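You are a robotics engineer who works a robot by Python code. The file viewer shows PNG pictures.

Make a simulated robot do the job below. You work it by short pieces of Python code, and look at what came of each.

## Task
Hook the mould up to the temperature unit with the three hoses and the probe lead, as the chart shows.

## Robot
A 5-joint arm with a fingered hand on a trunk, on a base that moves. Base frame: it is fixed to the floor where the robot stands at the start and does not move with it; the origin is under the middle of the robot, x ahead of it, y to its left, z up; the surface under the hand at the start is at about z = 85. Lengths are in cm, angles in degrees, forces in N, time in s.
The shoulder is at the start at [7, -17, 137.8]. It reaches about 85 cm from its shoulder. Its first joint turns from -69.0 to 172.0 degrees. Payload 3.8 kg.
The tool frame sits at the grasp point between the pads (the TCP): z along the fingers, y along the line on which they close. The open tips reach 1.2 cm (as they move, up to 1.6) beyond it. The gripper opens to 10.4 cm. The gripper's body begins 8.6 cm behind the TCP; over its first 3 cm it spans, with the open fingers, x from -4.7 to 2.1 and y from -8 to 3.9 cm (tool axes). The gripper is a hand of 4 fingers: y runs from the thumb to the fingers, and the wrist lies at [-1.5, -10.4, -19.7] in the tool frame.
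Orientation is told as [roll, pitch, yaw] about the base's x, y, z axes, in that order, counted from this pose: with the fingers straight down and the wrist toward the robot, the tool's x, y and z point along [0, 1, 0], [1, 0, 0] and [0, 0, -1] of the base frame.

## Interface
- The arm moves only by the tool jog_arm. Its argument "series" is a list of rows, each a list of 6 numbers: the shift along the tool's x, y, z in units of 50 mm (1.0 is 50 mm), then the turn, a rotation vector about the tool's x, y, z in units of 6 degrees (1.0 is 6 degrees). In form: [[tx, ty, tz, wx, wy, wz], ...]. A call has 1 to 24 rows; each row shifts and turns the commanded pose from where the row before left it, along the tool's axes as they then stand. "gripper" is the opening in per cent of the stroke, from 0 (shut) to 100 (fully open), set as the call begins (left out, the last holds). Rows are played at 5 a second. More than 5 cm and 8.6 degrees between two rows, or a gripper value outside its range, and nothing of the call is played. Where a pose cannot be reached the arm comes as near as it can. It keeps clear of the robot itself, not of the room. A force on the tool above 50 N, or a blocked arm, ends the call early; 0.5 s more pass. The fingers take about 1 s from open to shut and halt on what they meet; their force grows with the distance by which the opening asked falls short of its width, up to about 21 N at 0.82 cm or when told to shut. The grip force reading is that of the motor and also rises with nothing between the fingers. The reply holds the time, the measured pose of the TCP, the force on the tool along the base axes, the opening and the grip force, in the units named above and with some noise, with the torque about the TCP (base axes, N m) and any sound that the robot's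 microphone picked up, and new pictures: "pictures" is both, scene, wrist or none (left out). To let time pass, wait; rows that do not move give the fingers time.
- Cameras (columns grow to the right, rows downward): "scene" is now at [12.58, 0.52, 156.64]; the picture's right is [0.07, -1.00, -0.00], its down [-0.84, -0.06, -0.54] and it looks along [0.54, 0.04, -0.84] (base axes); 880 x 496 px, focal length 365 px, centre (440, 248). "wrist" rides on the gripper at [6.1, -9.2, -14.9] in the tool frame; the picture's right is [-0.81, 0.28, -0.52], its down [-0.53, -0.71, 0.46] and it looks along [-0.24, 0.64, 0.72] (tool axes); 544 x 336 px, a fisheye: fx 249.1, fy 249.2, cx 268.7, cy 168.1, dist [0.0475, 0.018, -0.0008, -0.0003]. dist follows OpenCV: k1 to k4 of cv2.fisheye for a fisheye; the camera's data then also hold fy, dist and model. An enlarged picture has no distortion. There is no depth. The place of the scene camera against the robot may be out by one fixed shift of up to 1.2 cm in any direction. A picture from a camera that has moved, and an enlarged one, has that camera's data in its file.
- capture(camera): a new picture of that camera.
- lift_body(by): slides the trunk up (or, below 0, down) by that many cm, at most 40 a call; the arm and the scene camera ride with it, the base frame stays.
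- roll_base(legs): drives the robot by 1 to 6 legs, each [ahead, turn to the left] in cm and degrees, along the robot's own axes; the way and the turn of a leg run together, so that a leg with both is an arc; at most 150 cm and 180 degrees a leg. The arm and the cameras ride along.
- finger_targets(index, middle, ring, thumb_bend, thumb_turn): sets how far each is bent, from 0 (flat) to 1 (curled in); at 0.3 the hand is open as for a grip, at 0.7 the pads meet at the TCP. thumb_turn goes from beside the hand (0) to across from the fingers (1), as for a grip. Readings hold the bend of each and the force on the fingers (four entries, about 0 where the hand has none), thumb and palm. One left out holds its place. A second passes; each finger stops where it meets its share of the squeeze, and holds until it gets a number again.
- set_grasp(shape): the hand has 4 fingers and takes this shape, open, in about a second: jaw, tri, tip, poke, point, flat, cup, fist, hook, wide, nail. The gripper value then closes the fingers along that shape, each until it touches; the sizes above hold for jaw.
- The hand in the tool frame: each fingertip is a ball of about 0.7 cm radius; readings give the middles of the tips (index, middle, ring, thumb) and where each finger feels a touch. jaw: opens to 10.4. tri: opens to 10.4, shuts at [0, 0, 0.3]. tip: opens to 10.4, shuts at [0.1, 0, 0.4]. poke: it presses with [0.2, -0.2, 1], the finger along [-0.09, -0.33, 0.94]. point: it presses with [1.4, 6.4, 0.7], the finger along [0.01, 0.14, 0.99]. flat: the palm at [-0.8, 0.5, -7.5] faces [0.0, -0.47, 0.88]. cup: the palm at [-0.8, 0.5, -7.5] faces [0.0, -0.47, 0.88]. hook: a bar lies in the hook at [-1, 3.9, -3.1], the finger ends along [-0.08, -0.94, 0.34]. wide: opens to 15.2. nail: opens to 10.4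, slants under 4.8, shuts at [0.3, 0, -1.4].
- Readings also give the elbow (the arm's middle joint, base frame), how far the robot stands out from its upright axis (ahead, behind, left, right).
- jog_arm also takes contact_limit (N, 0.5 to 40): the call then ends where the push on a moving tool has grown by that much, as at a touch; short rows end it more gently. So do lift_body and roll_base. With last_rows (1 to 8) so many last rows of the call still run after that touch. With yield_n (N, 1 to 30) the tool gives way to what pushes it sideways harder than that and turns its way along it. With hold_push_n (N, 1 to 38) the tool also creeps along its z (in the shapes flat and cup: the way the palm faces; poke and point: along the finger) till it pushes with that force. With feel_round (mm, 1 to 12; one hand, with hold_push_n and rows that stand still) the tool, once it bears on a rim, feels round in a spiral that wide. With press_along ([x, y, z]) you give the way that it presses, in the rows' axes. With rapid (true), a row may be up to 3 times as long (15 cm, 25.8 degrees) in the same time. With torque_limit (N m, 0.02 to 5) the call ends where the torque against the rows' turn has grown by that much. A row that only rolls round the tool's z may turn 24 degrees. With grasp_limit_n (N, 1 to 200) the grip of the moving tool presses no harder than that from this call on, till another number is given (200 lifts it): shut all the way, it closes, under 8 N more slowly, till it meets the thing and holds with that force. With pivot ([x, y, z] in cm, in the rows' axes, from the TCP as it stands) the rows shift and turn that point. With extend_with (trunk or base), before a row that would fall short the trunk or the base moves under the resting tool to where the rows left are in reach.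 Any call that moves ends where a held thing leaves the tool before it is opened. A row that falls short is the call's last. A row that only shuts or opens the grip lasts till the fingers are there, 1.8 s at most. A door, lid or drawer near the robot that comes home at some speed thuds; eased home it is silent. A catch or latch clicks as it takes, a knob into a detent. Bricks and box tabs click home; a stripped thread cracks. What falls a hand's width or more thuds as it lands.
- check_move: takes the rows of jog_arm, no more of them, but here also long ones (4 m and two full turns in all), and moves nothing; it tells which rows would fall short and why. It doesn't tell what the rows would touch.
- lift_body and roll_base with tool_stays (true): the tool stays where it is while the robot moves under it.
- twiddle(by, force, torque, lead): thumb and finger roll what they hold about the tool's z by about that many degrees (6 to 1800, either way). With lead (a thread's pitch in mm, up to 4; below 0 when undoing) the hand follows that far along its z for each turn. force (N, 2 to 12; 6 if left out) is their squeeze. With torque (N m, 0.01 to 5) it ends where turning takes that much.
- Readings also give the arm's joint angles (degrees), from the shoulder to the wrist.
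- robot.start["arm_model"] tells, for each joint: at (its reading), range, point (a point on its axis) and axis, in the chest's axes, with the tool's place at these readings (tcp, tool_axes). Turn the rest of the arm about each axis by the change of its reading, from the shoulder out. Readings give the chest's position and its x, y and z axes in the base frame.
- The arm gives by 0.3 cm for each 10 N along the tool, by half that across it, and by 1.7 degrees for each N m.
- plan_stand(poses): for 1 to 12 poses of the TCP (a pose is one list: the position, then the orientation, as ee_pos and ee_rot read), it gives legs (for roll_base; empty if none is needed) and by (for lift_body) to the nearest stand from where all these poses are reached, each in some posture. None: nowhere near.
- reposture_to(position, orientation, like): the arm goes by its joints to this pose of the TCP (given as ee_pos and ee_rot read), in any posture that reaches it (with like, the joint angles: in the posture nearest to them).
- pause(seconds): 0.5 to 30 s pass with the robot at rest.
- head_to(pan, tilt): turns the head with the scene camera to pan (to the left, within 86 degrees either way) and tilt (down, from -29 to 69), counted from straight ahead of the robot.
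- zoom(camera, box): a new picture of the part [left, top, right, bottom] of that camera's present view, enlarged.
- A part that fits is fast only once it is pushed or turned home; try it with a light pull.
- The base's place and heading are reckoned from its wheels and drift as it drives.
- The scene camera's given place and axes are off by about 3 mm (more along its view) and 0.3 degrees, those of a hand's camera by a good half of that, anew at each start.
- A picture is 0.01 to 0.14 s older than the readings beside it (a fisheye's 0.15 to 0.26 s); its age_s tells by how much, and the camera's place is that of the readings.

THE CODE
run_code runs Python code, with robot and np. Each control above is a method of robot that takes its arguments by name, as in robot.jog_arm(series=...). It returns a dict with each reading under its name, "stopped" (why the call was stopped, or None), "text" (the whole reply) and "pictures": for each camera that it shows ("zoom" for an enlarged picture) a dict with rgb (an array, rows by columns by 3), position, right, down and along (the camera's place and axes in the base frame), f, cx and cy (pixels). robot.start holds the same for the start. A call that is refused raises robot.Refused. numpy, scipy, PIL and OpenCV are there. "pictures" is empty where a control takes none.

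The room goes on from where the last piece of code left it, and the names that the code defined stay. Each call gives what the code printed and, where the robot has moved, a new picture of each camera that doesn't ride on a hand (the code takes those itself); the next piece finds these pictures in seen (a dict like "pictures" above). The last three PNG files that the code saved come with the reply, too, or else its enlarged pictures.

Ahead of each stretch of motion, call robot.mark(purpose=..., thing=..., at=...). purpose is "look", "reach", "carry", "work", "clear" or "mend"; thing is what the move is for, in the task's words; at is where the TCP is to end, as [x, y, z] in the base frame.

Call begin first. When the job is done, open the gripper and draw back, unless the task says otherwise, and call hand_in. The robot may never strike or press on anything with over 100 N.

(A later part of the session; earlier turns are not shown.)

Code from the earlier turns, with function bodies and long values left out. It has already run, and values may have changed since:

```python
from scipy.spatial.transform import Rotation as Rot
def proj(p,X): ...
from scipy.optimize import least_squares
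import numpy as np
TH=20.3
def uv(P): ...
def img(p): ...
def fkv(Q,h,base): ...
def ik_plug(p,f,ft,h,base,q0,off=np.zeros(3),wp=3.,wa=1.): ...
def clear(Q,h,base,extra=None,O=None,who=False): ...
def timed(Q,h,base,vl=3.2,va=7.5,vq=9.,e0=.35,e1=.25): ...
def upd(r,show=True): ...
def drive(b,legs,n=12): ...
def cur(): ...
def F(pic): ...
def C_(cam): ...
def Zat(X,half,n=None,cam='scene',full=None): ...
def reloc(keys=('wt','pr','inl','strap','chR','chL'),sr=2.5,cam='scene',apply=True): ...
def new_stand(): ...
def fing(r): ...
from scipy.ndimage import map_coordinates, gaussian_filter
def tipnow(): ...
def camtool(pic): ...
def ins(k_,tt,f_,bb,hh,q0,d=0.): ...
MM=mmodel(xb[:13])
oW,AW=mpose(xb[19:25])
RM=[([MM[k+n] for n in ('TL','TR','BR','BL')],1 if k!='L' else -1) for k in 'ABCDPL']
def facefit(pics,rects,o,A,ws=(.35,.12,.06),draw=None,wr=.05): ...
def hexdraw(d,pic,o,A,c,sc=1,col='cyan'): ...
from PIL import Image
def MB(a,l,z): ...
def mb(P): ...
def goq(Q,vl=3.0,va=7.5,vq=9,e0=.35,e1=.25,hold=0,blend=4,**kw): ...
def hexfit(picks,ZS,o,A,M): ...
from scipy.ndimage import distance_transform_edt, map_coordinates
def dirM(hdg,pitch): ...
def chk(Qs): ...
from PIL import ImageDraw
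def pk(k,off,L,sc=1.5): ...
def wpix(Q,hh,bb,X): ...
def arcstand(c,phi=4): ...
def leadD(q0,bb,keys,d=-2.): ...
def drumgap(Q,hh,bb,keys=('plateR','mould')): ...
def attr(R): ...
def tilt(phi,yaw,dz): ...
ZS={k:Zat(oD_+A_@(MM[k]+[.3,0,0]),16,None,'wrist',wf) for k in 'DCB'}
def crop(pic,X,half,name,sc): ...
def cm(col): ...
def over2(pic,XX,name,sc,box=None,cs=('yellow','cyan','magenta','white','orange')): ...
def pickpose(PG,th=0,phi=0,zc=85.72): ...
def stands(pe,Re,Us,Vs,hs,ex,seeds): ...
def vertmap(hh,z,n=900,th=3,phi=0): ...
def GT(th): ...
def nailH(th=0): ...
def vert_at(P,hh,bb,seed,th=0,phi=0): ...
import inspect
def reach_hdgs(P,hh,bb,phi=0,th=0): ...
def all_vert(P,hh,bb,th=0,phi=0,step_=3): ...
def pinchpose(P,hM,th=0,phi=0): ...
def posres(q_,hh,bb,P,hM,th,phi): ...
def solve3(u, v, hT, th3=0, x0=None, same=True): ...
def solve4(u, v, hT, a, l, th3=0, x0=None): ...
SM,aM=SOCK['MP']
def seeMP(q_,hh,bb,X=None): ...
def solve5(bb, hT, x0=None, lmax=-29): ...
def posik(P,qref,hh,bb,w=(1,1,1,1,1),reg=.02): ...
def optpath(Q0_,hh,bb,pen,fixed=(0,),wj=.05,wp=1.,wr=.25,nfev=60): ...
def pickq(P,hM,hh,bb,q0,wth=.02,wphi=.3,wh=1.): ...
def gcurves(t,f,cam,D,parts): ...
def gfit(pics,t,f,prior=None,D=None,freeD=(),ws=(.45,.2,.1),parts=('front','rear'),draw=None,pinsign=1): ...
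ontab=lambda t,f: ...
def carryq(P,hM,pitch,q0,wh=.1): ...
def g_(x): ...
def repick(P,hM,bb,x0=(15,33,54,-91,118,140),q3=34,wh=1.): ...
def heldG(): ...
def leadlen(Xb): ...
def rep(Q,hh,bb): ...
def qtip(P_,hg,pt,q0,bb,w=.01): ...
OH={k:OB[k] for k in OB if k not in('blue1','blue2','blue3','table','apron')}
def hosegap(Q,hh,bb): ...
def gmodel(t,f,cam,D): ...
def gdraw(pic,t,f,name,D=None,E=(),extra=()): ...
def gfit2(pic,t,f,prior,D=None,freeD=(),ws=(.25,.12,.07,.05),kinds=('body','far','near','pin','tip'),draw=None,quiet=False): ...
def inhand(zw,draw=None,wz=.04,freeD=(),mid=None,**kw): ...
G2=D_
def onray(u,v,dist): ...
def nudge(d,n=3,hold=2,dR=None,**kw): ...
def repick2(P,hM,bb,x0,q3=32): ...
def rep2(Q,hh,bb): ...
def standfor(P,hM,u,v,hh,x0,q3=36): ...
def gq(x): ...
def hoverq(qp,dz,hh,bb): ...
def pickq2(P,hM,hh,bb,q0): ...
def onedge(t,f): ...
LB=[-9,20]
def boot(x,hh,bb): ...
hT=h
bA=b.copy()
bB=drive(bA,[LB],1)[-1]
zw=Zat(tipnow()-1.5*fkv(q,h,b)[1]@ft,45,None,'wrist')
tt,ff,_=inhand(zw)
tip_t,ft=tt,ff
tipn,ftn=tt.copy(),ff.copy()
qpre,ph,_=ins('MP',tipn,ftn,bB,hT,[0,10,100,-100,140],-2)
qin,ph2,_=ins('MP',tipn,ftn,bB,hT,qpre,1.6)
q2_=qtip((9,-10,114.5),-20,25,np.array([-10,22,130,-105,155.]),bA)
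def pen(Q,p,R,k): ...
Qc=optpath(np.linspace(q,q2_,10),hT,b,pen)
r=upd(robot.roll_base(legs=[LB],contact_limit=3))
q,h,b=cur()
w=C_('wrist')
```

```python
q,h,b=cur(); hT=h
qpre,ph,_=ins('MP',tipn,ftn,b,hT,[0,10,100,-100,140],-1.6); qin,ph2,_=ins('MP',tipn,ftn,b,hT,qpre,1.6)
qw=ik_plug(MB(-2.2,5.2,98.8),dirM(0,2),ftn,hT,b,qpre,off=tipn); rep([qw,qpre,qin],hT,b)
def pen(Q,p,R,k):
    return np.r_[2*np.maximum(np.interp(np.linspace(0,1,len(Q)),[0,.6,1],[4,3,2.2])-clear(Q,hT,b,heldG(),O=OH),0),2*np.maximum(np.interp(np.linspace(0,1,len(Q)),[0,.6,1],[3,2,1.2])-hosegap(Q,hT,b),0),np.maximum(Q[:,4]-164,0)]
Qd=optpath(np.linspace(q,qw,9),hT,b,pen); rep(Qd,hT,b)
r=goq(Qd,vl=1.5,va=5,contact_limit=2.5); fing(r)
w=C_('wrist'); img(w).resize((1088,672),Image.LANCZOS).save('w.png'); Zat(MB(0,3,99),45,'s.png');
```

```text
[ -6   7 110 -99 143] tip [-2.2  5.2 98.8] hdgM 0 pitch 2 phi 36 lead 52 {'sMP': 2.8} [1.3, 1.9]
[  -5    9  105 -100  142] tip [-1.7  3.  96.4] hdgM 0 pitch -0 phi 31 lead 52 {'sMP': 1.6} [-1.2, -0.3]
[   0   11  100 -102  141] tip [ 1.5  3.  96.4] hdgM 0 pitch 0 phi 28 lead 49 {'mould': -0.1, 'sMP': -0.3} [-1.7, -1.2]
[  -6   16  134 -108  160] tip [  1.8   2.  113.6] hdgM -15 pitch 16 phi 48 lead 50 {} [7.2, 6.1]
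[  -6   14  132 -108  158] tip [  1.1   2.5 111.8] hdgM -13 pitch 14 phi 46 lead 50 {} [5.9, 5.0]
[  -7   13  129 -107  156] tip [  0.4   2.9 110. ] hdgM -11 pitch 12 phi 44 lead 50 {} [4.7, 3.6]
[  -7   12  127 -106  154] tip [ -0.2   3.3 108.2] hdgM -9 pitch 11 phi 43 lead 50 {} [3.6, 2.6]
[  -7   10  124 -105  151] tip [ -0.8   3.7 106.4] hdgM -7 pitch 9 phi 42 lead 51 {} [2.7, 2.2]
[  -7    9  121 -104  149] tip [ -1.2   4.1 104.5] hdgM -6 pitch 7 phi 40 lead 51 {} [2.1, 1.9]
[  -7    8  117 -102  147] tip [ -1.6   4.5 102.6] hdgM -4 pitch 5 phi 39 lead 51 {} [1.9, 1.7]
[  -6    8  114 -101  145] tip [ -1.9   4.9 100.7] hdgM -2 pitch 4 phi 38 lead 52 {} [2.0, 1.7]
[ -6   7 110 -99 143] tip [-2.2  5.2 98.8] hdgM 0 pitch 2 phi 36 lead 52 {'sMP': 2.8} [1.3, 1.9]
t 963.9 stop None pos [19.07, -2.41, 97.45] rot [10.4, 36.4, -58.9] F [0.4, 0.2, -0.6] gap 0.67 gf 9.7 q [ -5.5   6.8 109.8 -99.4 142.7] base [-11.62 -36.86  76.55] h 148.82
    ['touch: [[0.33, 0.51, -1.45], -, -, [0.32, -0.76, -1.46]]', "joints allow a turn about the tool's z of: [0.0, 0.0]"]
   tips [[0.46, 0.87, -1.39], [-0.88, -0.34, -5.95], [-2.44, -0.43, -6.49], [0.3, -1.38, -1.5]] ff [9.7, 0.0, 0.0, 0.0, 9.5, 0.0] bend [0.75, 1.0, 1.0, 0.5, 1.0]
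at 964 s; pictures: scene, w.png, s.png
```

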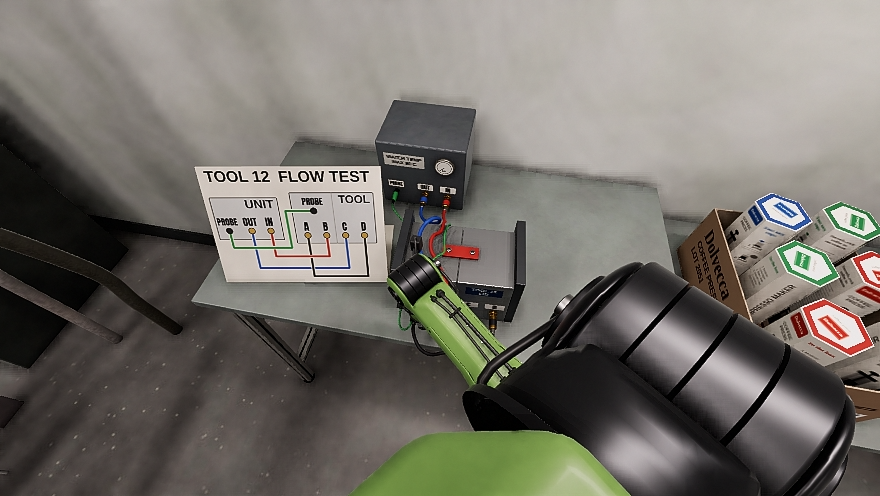

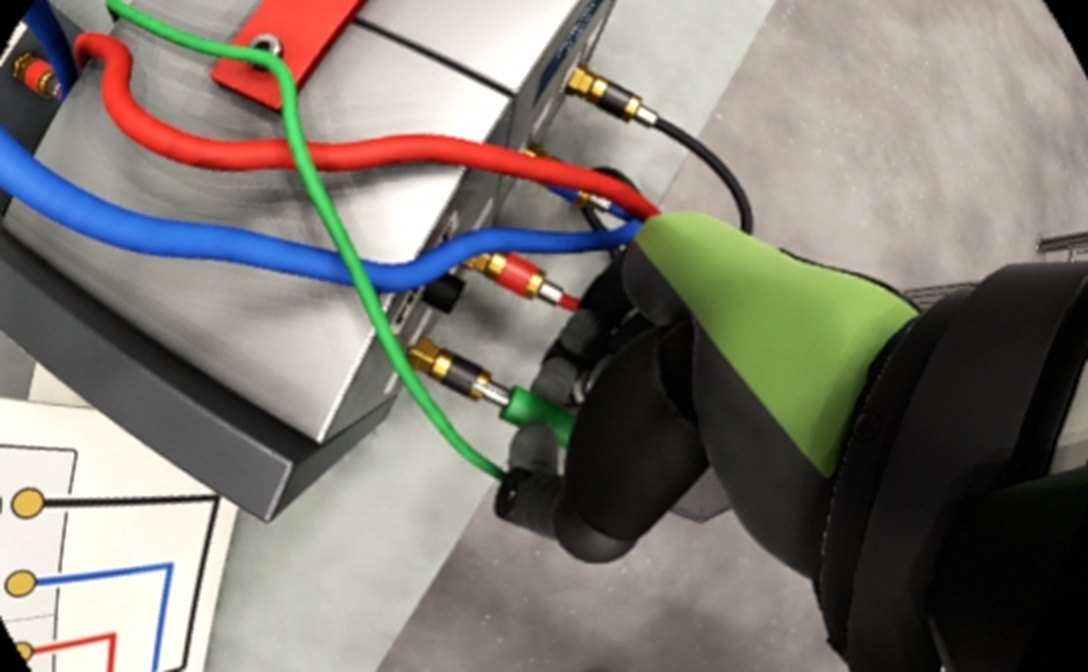

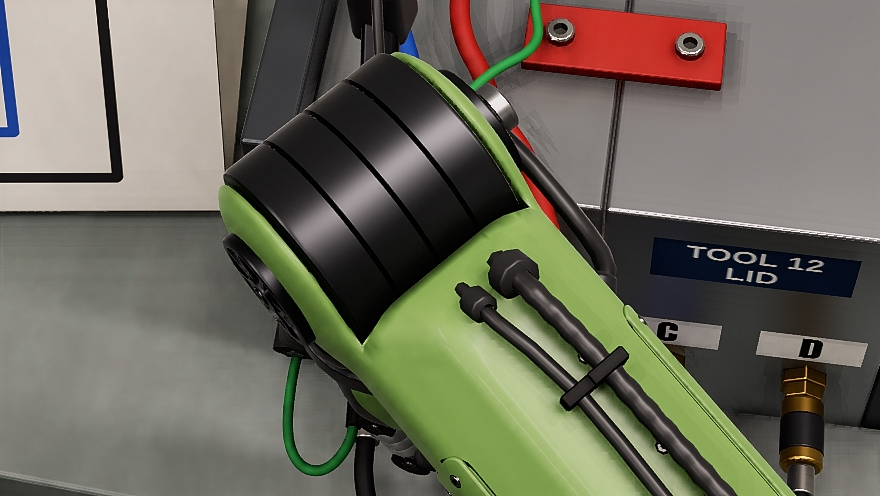

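```python
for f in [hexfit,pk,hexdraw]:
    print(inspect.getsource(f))
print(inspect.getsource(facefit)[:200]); print(MM); print(oW,AW); print(len(RM),[np.mean(r_[0],0).round(2) for r_ in RM]); print(type(ZS), list(ZS.keys()) if isinstance(ZS,dict) else len(ZS))
zm=Zat(SM,30,None,'wrist'); img(zm).resize((1088,1088),Image.BICUBIC).save('m.png')
```

```text
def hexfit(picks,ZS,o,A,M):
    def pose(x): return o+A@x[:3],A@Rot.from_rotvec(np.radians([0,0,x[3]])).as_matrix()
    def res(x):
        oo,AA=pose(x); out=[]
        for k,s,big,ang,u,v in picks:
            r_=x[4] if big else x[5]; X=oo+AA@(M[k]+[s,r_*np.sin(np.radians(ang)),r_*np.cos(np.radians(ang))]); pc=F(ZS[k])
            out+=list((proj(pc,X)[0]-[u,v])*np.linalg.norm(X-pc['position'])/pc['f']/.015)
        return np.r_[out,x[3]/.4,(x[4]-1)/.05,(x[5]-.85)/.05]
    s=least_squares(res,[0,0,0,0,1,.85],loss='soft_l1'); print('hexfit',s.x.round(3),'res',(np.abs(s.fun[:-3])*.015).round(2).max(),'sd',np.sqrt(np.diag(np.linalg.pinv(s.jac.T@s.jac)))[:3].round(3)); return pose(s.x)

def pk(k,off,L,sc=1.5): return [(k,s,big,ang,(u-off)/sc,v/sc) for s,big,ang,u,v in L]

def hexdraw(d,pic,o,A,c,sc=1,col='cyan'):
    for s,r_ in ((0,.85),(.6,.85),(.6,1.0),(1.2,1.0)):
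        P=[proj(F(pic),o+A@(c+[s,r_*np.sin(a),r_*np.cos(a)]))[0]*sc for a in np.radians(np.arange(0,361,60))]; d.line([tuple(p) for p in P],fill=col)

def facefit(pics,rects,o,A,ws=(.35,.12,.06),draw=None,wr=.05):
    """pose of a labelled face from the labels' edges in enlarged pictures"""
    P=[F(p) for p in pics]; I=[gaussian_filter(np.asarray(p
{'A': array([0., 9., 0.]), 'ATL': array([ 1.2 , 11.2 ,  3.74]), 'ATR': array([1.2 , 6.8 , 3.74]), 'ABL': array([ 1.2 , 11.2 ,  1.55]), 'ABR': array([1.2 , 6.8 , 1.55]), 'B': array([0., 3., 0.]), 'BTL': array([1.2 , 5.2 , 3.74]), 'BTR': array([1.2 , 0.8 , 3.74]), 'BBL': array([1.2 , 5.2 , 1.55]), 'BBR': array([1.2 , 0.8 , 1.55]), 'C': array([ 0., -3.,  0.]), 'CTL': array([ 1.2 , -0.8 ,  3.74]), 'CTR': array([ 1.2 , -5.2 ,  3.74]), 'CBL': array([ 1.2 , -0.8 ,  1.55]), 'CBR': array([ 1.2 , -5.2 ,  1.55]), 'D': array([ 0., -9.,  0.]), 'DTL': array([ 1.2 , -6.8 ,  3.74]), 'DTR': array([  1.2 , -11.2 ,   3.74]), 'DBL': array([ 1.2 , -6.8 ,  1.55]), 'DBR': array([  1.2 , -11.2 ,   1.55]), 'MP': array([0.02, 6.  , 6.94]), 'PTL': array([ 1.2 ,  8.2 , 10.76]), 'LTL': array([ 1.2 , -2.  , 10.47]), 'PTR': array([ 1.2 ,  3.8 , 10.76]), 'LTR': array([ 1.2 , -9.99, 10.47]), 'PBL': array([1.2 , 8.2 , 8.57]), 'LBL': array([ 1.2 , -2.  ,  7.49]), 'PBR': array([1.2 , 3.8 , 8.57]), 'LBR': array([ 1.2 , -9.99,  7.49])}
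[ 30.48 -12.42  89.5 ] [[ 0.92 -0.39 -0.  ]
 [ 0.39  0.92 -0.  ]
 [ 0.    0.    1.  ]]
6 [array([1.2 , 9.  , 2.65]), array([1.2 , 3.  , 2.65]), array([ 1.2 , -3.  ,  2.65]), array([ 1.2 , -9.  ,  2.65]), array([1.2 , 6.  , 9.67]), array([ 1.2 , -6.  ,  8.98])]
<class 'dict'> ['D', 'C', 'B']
at 964 s; pictures: m.png
```

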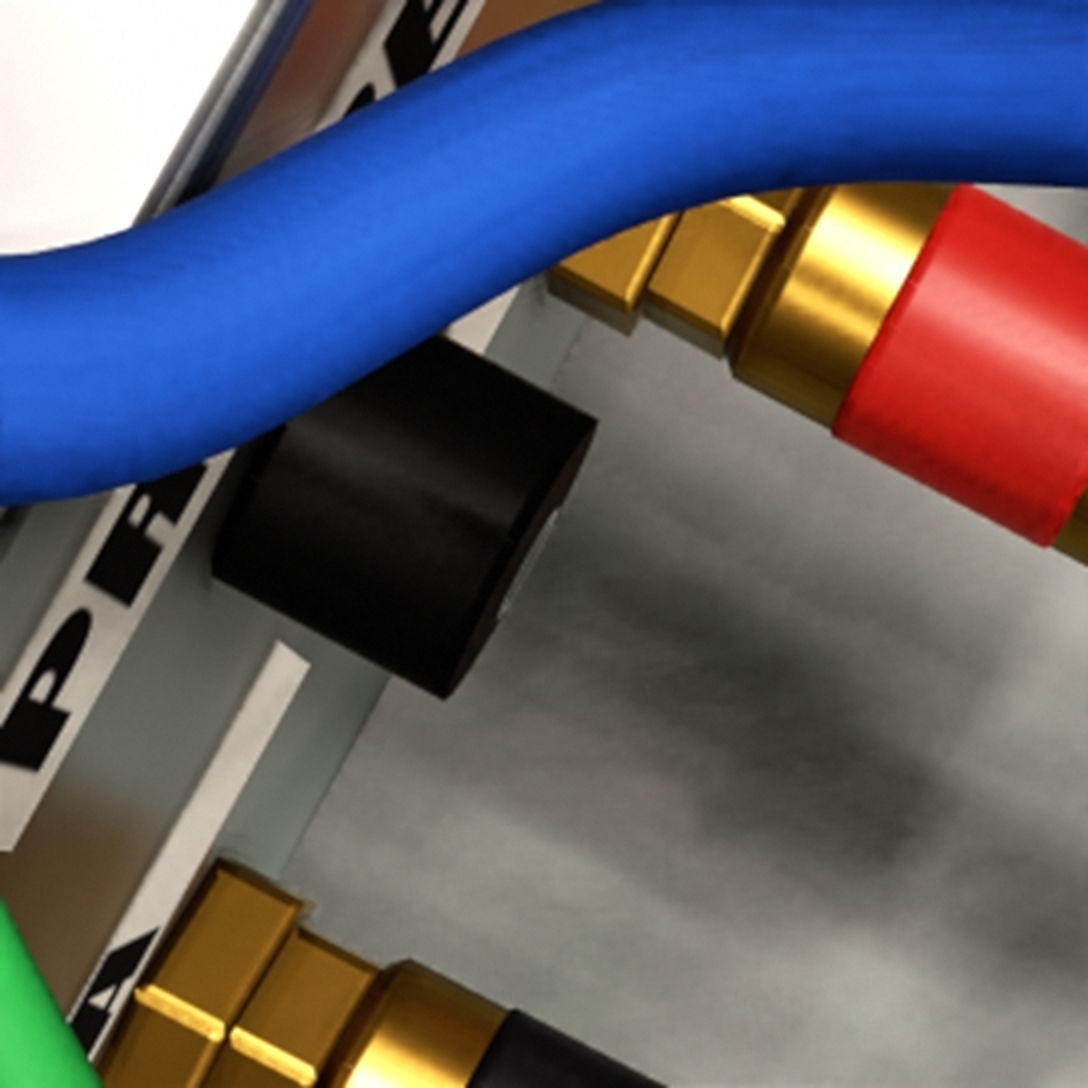

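```python
full=C_('wrist'); ZS={k:Zat(oW+AW@(MM[k]+[.6,0,0]),17,None,'wrist',full) for k in 'ABD'}
ZL=[Zat(oW+AW@np.mean(RM[i][0],0),28,None,'wrist',full) for i in (0,4,3,5)]
o1,A1_=facefit(ZL,RM,oW,AW); print('MP by labels',mb(o1+A1_@MM['MP']))
im=Image.new('RGB',(816*3,816))
for i,k in enumerate('ABD'):
    z=img(ZS[k]).resize((816,816),Image.BICUBIC); hexdraw(ImageDraw.Draw(z),ZS[k],o1,A1_,MM[k],1.5); im.paste(z,(816*i,0))
im.save('h.png')
im=Image.new('RGB',(544*4,544))
for i,z_ in enumerate(ZL):
    z=img(z_); d=ImageDraw.Draw(z)
    for C,_ in RM: d.line([tuple(x) for x in proj(F(z_),o1+np.array(C+C[:1])@A1_.T)],fill='cyan')
    im.paste(z,(544*i,0))
im.save('l.png')
```

```text
face: n 130 med 0.006 offset [ 0.17 -0.13 -0.2  -0.75  0.16 -0.19] sd [0.   0.01 0.03]
MP by labels [ 0.07  2.92 96.16]
at 964 s; pictures: none, as the robot has not moved
```

View /workdir/runs/start0/h.png

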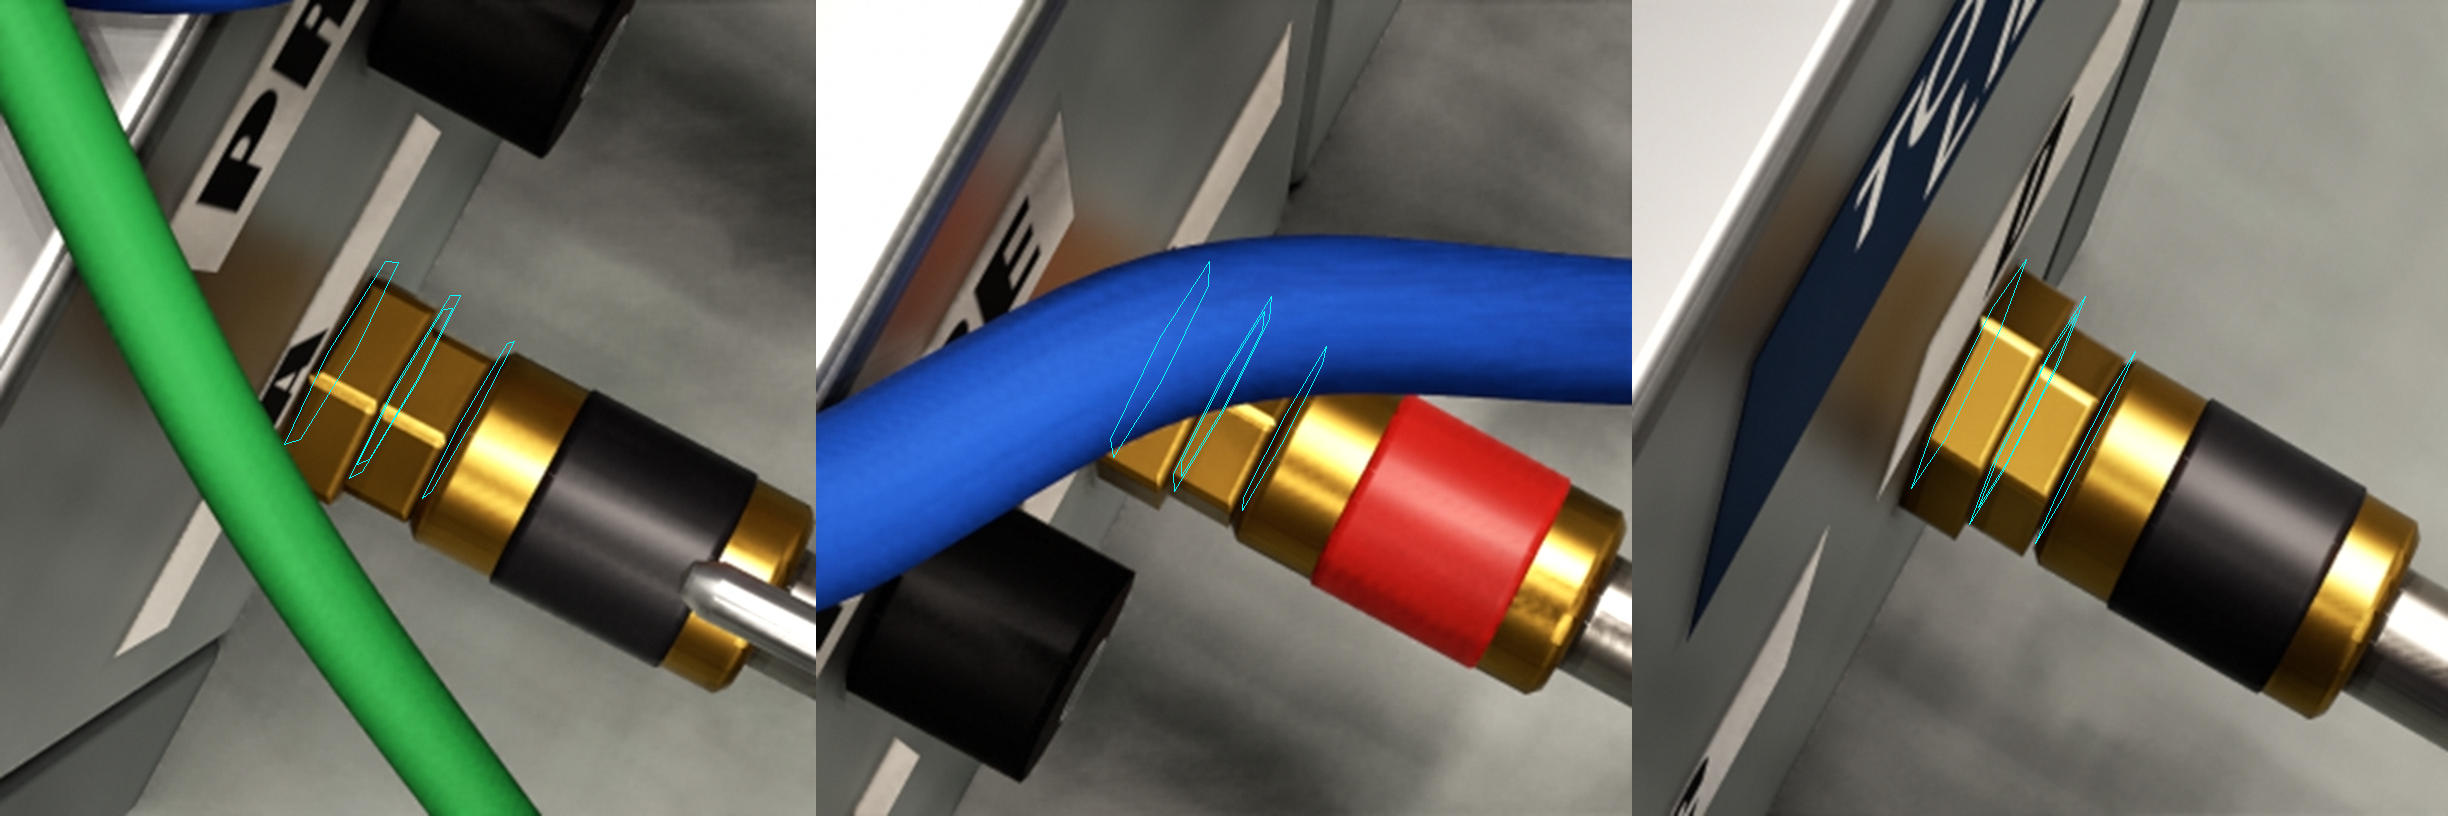

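View /workdir/runs/start0/l.png

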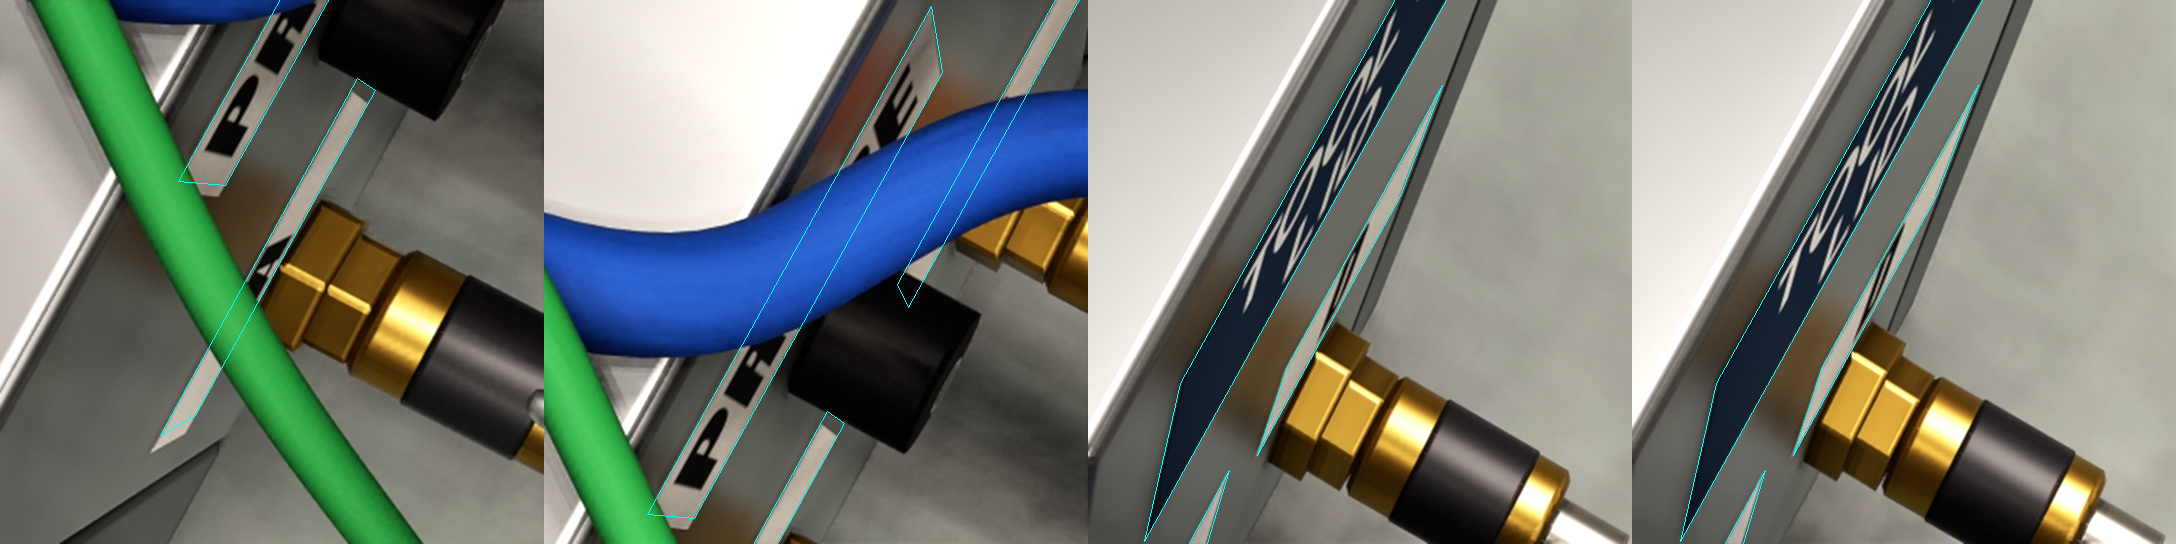

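```python
picks=[('A','ATR',415,115),('A','ABR',441,133),('A','ATL',117,656),('A','ABL',167,627),('A','PBL',216,271),('B','PTR',244,113),('B','PBR',257,215),('B','BBR',473,22),('B','BTR',466,101),('D','LBL',123,366),('D','LTL',57,640),('D','DTL',247,497),('D','DBL',293,355),('D','CBR',195,527)]
def pose6(x,o,A): return o+A@x[:3],A@Rot.from_rotvec(np.radians(x[3:])).as_matrix()
def res(x):
    oo,AA=pose6(x,oW,AW); return np.concatenate([(proj(F(ZS[k]),oo+AA@MM[n])[0]-np.array([u,v])/1.5)*np.linalg.norm(oo+AA@MM[n]-ZS[k]['position'])/ZS[k]['f']/.02 for k,n,u,v in picks]+[x[3:]/.4])
s=least_squares(res,np.zeros(6),loss='soft_l1'); print(s.x,(s.fun[:-3]*.02).round(2)); o1,A1_=pose6(s.x,oW,AW); print('MP by corners',mb(o1+A1_@MM['MP']))
o2,A2_=facefit(ZL+list(ZS.values()),RM,o1,A1_,ws=(.1,.06)); print('MP by labels',mb(o2+A2_@MM['MP']))
def smodel(c,ax,cam,rs):
    v=c-cam; n=np.cross(ax,v); n/=np.linalg.norm(n); m=np.cross(n,ax); m*=-np.sign(m@v); Dd=np.linalg.norm(np.cross(v,ax)); out=[]
    for sg in (1,-1):
        for s_ in np.linspace(.06,.7,14): out.append((c+s_*ax+rs*(sg*n*np.sqrt(1-(rs/Dd)**2)+m*rs/Dd),sg*n,'sil'))
    side=-1 if (cam-c)@ax<0 else 1
    for a in np.radians(np.r_[np.linspace(-70,-30,6),np.linspace(30,70,6)]): out.append((c+rs*(side*np.cos(a)*m+np.sin(a)*n),-ax,'rim'))
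    return out
def sfit(pic,c,ax,rs,prior=None,freer=False,draw=None,ws=(.3,.1,.05)):
    P=F(pic); I=gaussian_filter(np.asarray(pic['rgb']).astype(float),(.7,.7,0))
    for w in ws:
        E=[]; a=np.linspace(-w,w,81)
        for i,(X,nn,kind) in enumerate(smodel(c,ax,P['position'],rs)):
            px=proj(P,X+a[:,None]*nn); pr=np.stack([map_coordinates(I[...,j],[px[:,1]-.5,px[:,0]-.5],order=1,mode='nearest') for j in range(3)],1); L=pr.mean(1)
            if L[:6].mean()>40 or L[-6:].mean()<L[:6].mean()+22 or np.ptp(pr[-6:].mean(0))>35: continue
            g=np.gradient(L,a); k=g.argmax()
            if k<3 or k>77: continue
            wt=np.where(np.abs(a-a[k])<.03,np.maximum(g-.5*g[k],0),0); E.append((i,proj(P,X+(a*wt).sum()/wt.sum()*nn)[0],kind))
        U_=np.array([e[1] for e in E])
        def res(x):
            cc=c+x[:3]; C=smodel(cc,ax,P['position'],rs+(x[3] if freer else 0)); X=np.array([C[e[0]][0] for e in E]); N=np.array([C[e[0]][1] for e in E]); a_=proj(P,X); d=proj(P,X+.05*N)-a_; d/=np.linalg.norm(d,axis=1)[:,None]
            return np.r_[((U_-a_)*d).sum(1)*np.linalg.norm(cc-P['position'])/P['f']/.008,[] if prior is None else prior(cc),x/2]
        s=least_squares(res,np.zeros(4),loss='soft_l1'); c=c+s.x[:3]; rs=rs+(s.x[3] if freer else 0)
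    print('  socket edges',{k_:sum(e[2]==k_ for e in E) for k_ in('sil','rim')},'med %.4f'%(np.median(np.abs(s.fun[:len(E)]))*.008),'r %.4f'%rs,mb(c))
    if draw:
        im=img(pic).resize((1088,1088),Image.BICUBIC); d=ImageDraw.Draw(im)
        for X,_,_ in smodel(c,ax,P['position'],rs): u,v=proj(P,X)[0]*2; d.ellipse([u-1.5,v-1.5,u+1.5,v+1.5],fill='cyan')
        for e in E: u,v=e[1]*2; d.ellipse([u-1,v-1,u+1,v+1],fill='red')
        im.save(draw)
    return c,rs
M2=o2+A2_@MM['MP']; vv=(M2-F(zm)['position']); vv/=np.linalg.norm(vv)
c_,RS=sfit(zm,M2,A2_[:,0],.75,prior=lambda c:[(c-M2)@vv/.002],freer=True,draw='m.png'); print(A2_.T@(c_-M2))
```

```text
[ 0.23 -0.16  1.45 -3.   -1.23  0.56] [ 0.   -0.08  0.02 -0.19 -0.04  0.14  0.01 -0.01 -0.07  0.31 -0.02  0.06  0.01 -0.02  0.03  0.11  0.17 -1.13 -0.29  1.3   0.69 -2.59  0.86 -2.85 -0.12  0.01 -0.11  0.11]
MP by corners [-0.12  3.15 97.57]
  face: n 133 med 0.004 offset [-0.09  0.03 -0.7   1.17  1.12 -0.26] sd [0.   0.01 0.03]
MP by labels [-0.02  3.01 96.99]
  socket edges {'sil': 28, 'rim': 12} med 0.0018 r 0.7251 [ 0.02  3.06 96.99]
[0.05 0.05 0.  ]
at 964 s; pictures: m.png
```

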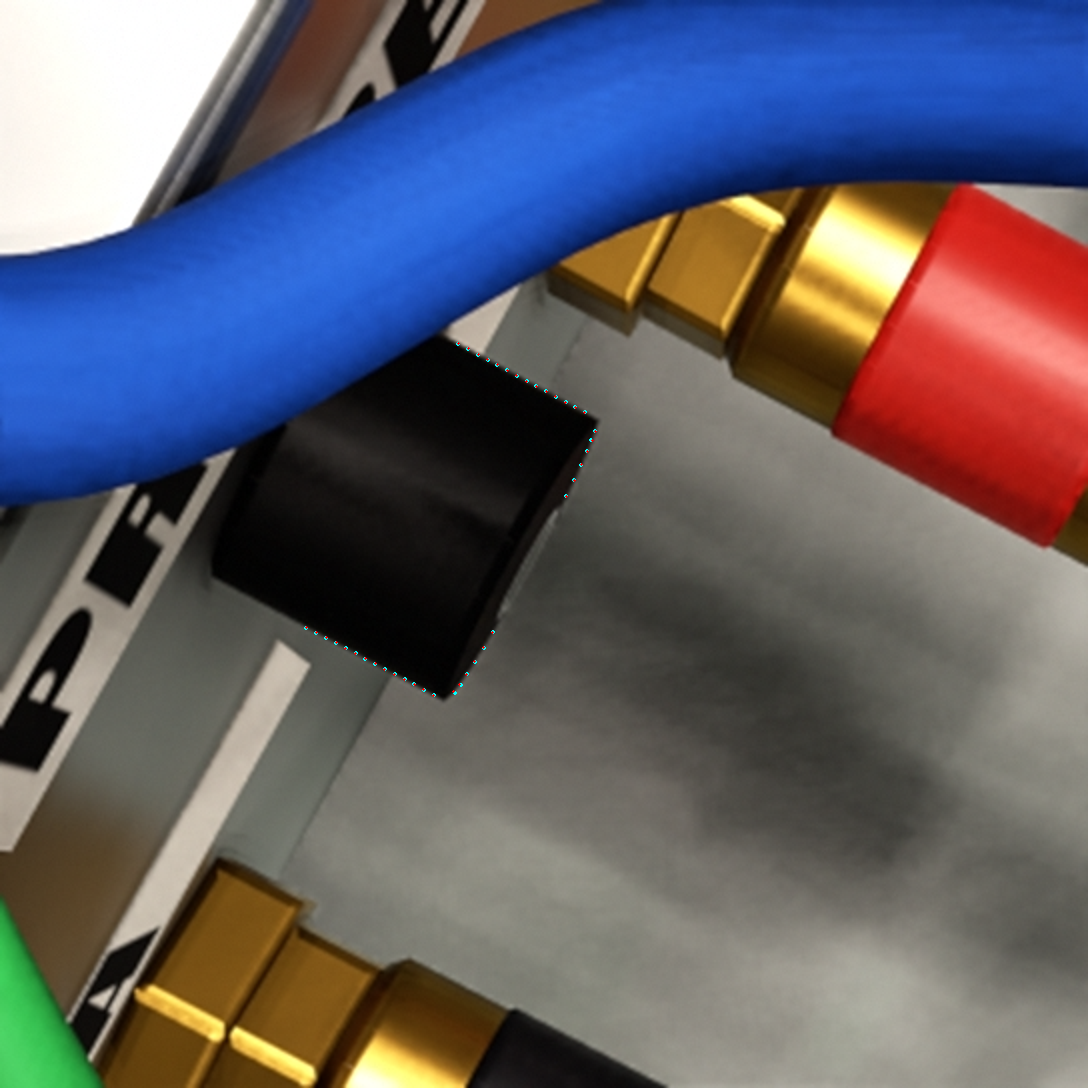

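```python
picks=[('A','ATR',415,115),('A','ABR',441,133),('A','ATL',117,656),('A','ABL',167,627),('A','PBL',216,271),('B','PTR',244,113),('B','PBR',257,215),('B','BTR',473,22),('B','BBR',466,101),('D','LTL',123,366),('D','LBL',57,640),('D','DBL',247,497),('D','DTL',293,355),('D','CTR',195,527)]
s=least_squares(res,np.zeros(6),loss='soft_l1'); print(s.x,(s.fun[:-3]*.02).round(2)); o1,A1_=pose6(s.x,oW,AW); print('MP by corners',mb(o1+A1_@MM['MP']))
o2,A2_=facefit(ZL+list(ZS.values()),RM,o1,A1_,ws=(.1,.06)); print('MP by labels',mb(o2+A2_@MM['MP']))
for nm,(oo,AA) in (('corners',(o1,A1_)),('labels',(o2,A2_))):
    M2=oo+AA@MM['MP']; vv=(M2-F(zm)['position']); vv/=np.linalg.norm(vv)
    c_,RS=sfit(zm,M2,AA[:,0],.75,prior=lambda c:[(c-M2)@vv/.002],freer=True); print(nm,AA.T@(c_-M2))
im=Image.new('RGB',(816*3,816))
for i,k in enumerate('ABD'):
    z=img(ZS[k]).resize((816,816),Image.BICUBIC); d=ImageDraw.Draw(z); hexdraw(d,ZS[k],o2,A2_,MM[k],1.5)
    for C,_ in RM: d.line([tuple(x*1.5) for x in proj(F(ZS[k]),o2+np.array(C+C[:1])@A2_.T)],fill='yellow')
    im.paste(z,(816*i,0))
im.resize((1836,612),Image.LANCZOS).save('h.png')
```

```text
[ 0.16  0.07  0.02 -0.07  0.02 -0.11] [ 0.01 -0.02 -0.   -0.01 -0.02  0.    0.   -0.01  0.01  0.01  0.   -0.    0.01  0.01  0.02 -0.01 -0.01  0.02 -0.01 -0.02 -0.02  0.02 -0.04  0.06  0.02 -0.07  0.01 -0.  ]
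MP by corners [ 0.03  3.03 96.46]
  face: n 228 med 0.004 offset [-0.01 -0.   -0.   -0.02  0.09 -0.  ] sd [0.   0.   0.02]
MP by labels [ 0.03  3.03 96.46]
  socket edges {'sil': 28, 'rim': 12} med 0.0008 r 0.7458 [ 0.06  3.03 96.46]
corners [ 0.03 -0.    0.  ]
  socket edges {'sil': 28, 'rim': 12} med 0.0008 r 0.7459 [ 0.06  3.03 96.46]
labels [ 0.03 -0.    0.  ]
at 964 s; pictures: h.png
```

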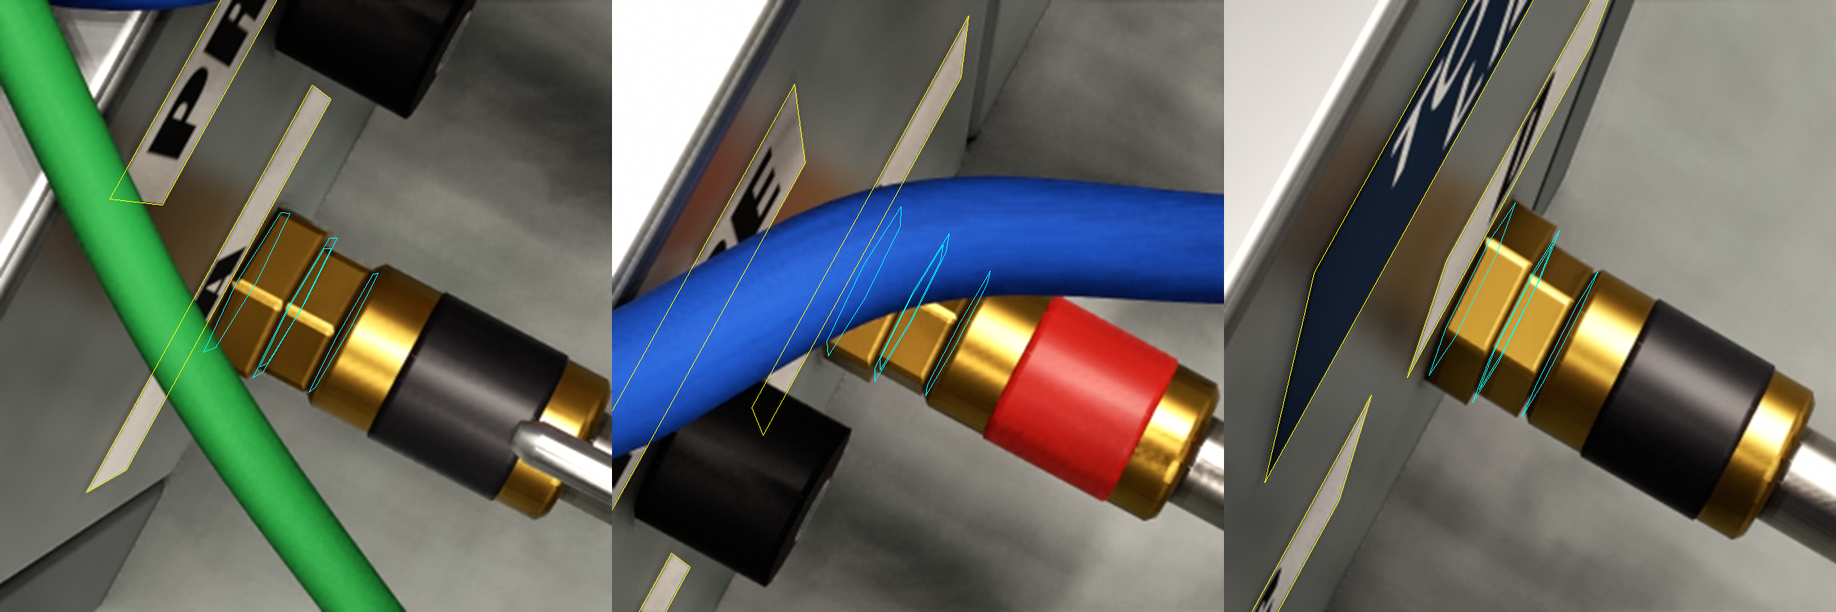

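```python
oX,AX_=o2,A2_; Sx=c_.copy(); A_=A2_.copy()
q,h,b=cur(); p,R,_=fkv(q,h,b); zw=Zat(p+R@(tip_t-1.5*ft),32,None,'wrist'); MID=np.array([.38,-.24,-1.46])
tt,ff,D_=inhand(zw,draw='g.png',freeD=('rb',),mid=MID); p1,R1=camtool(zw)
t0,f0=p1+R1@tt,R1@ff; vv=t0-1.5*f0-F(zw)['position']; vv/=np.linalg.norm(vv); print('view dir',A_.T@vv)
t1,f1,D1=gfit([zw],t0,f0,lambda t,f:np.r_[(t-t0)@vv/.001,(f-f0)@vv/.0005],freeD=('rb',),ws=(.1,.07),parts=('front',))
print(A_.T@(t0-Sx),A_.T@f0,'reading vs model',A_.T@(p1-p))
```

```text
green edges {'body': 27, 'far': 0, 'near': 14, 'pin': 16, 'tip': 3} med 0.0032 {'rb': 0.641}
  tip in tool [ 2.92 -0.12 -1.  ] angles [10.7  1.3] at pinch [ 0.38 -0.18 -1.48] fingertip middle [ 0.38 -0.24 -1.46]
view dir [-0.12  0.07 -0.99]
  green edges {'body': 20, 'front': 10, 'rear': 0, 'pin': 0, 'tip': 0} med 0.004 {'rb': np.float64(0.637)}
[-1.95  2.45  2.18] [ 1.    0.02 -0.02] reading vs model [ 0.33  0.18 -0.12]
at 964 s; pictures: g.png
```

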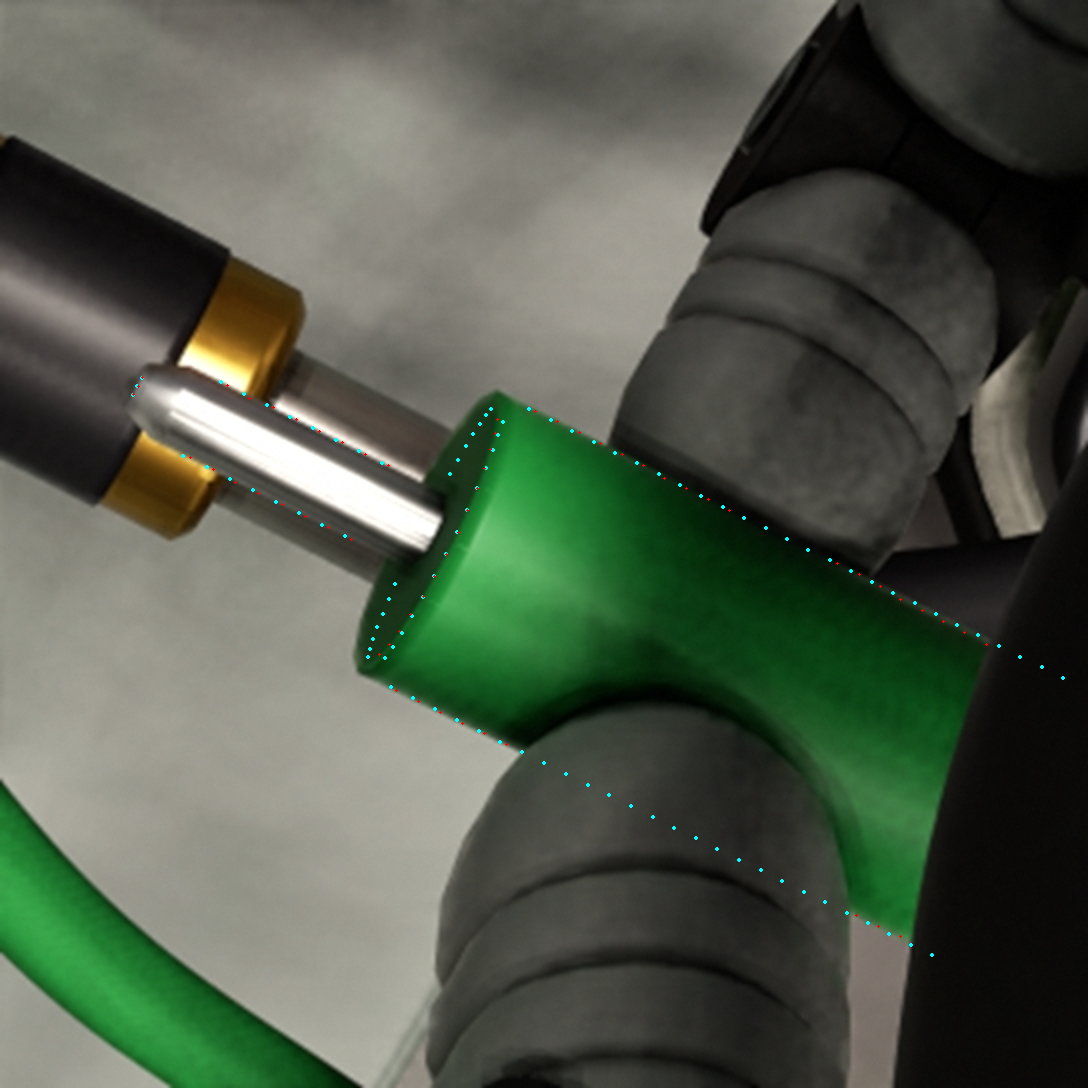

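```python
src=inspect.getsource(gfit2).replace("if gr[:8].mean()<.15 or gr[-6:].mean()>.08: continue","if gr[:8].mean()<(.07 if kind=='far' else .12) or gr[-6:].mean()>.05: continue").replace("if gr.min()<.12: continue","if gr.min()<.06: continue")
exec(src); GSRC=src
G2['rb']=.638
for k_ in range(2):
    tt,ff,D_=inhand(zw,draw='g.png',freeD=('rb',),mid=MID); tip_t,ft=tt,ff
tt2,ff2,D2_=inhand(zw,freeD=('rb','rf','rn','rp'),mid=MID,kinds=('body','far','near'))
t0,f0=p1+R1@tt,R1@ff; print(A_.T@(t0-Sx),A_.T@f0)
```

```text
green edges {'body': 27, 'far': 0, 'near': 14, 'pin': 16, 'tip': 3} med 0.0031 {'rb': 0.64}
  tip in tool [ 2.93 -0.12 -1.01] angles [10.5  1.2] at pinch [ 0.38 -0.18 -1.48] fingertip middle [ 0.38 -0.24 -1.46]
  green edges {'body': 29, 'far': 0, 'near': 14, 'pin': 16, 'tip': 3} med 0.0034 {'rb': 0.641}
  tip in tool [ 2.93 -0.13 -1.01] angles [10.6  1.2] at pinch [ 0.38 -0.18 -1.49] fingertip middle [ 0.38 -0.24 -1.46]
  green edges {'body': 29, 'far': 14, 'near': 14} med 0.0023 {'rb': 0.638, 'rf': 0.604, 'rn': 0.624, 'rp': 0.169}
  tip in tool [ 3.01 -0.24 -1.18] angles [ 7.2 -0.8] at pinch [ 0.39 -0.2  -1.51] fingertip middle [ 0.38 -0.24 -1.46]
[-1.95  2.45  2.19] [ 1.    0.02 -0.01]
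at 964 s; pictures: g.png
```

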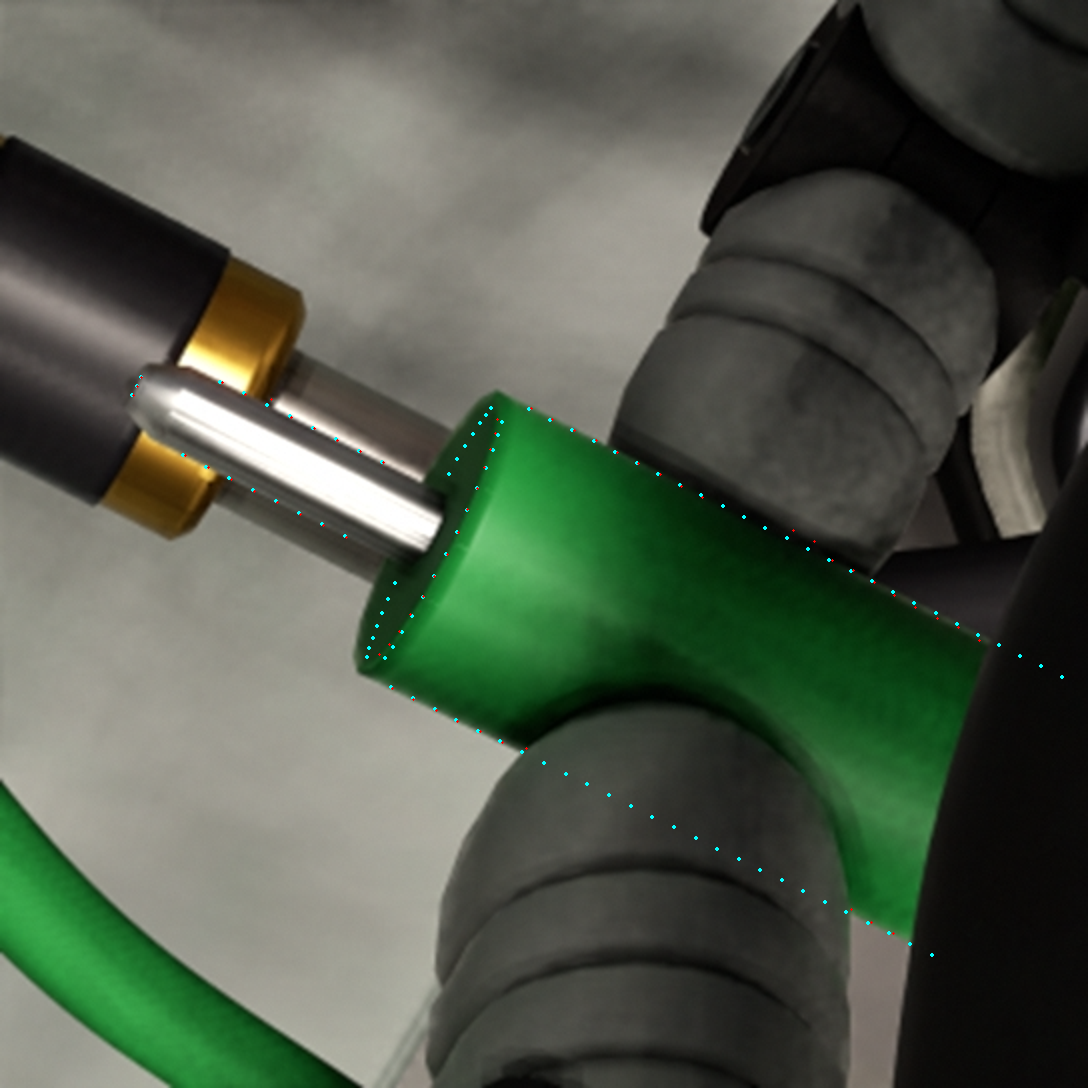

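```python
tip_t,ft=tt2,ff2; G2.update(rb=.638,rf=.61,rn=.62)
tt,ff,D_=inhand(zw,draw='g.png',mid=MID,kinds=('body','far','near'),ws=(.15,.1,.07,.05)); tip_t,ft=tt,ff; tipn,ftn=tt.copy(),ff.copy()
t0,f0=p1+R1@tt,R1@ff; print(A_.T@(t0-Sx),A_.T@f0)
```

```text
green edges {'body': 26, 'far': 14, 'near': 4} med 0.0030 {}
  tip in tool [ 3.01 -0.31 -1.31] angles [ 4.1 -2.7] at pinch [ 0.39 -0.19 -1.5 ] fingertip middle [ 0.38 -0.24 -1.46]
[-1.92  2.42  2.55] [0.99 0.01 0.12]
at 964 s; pictures: g.png
```

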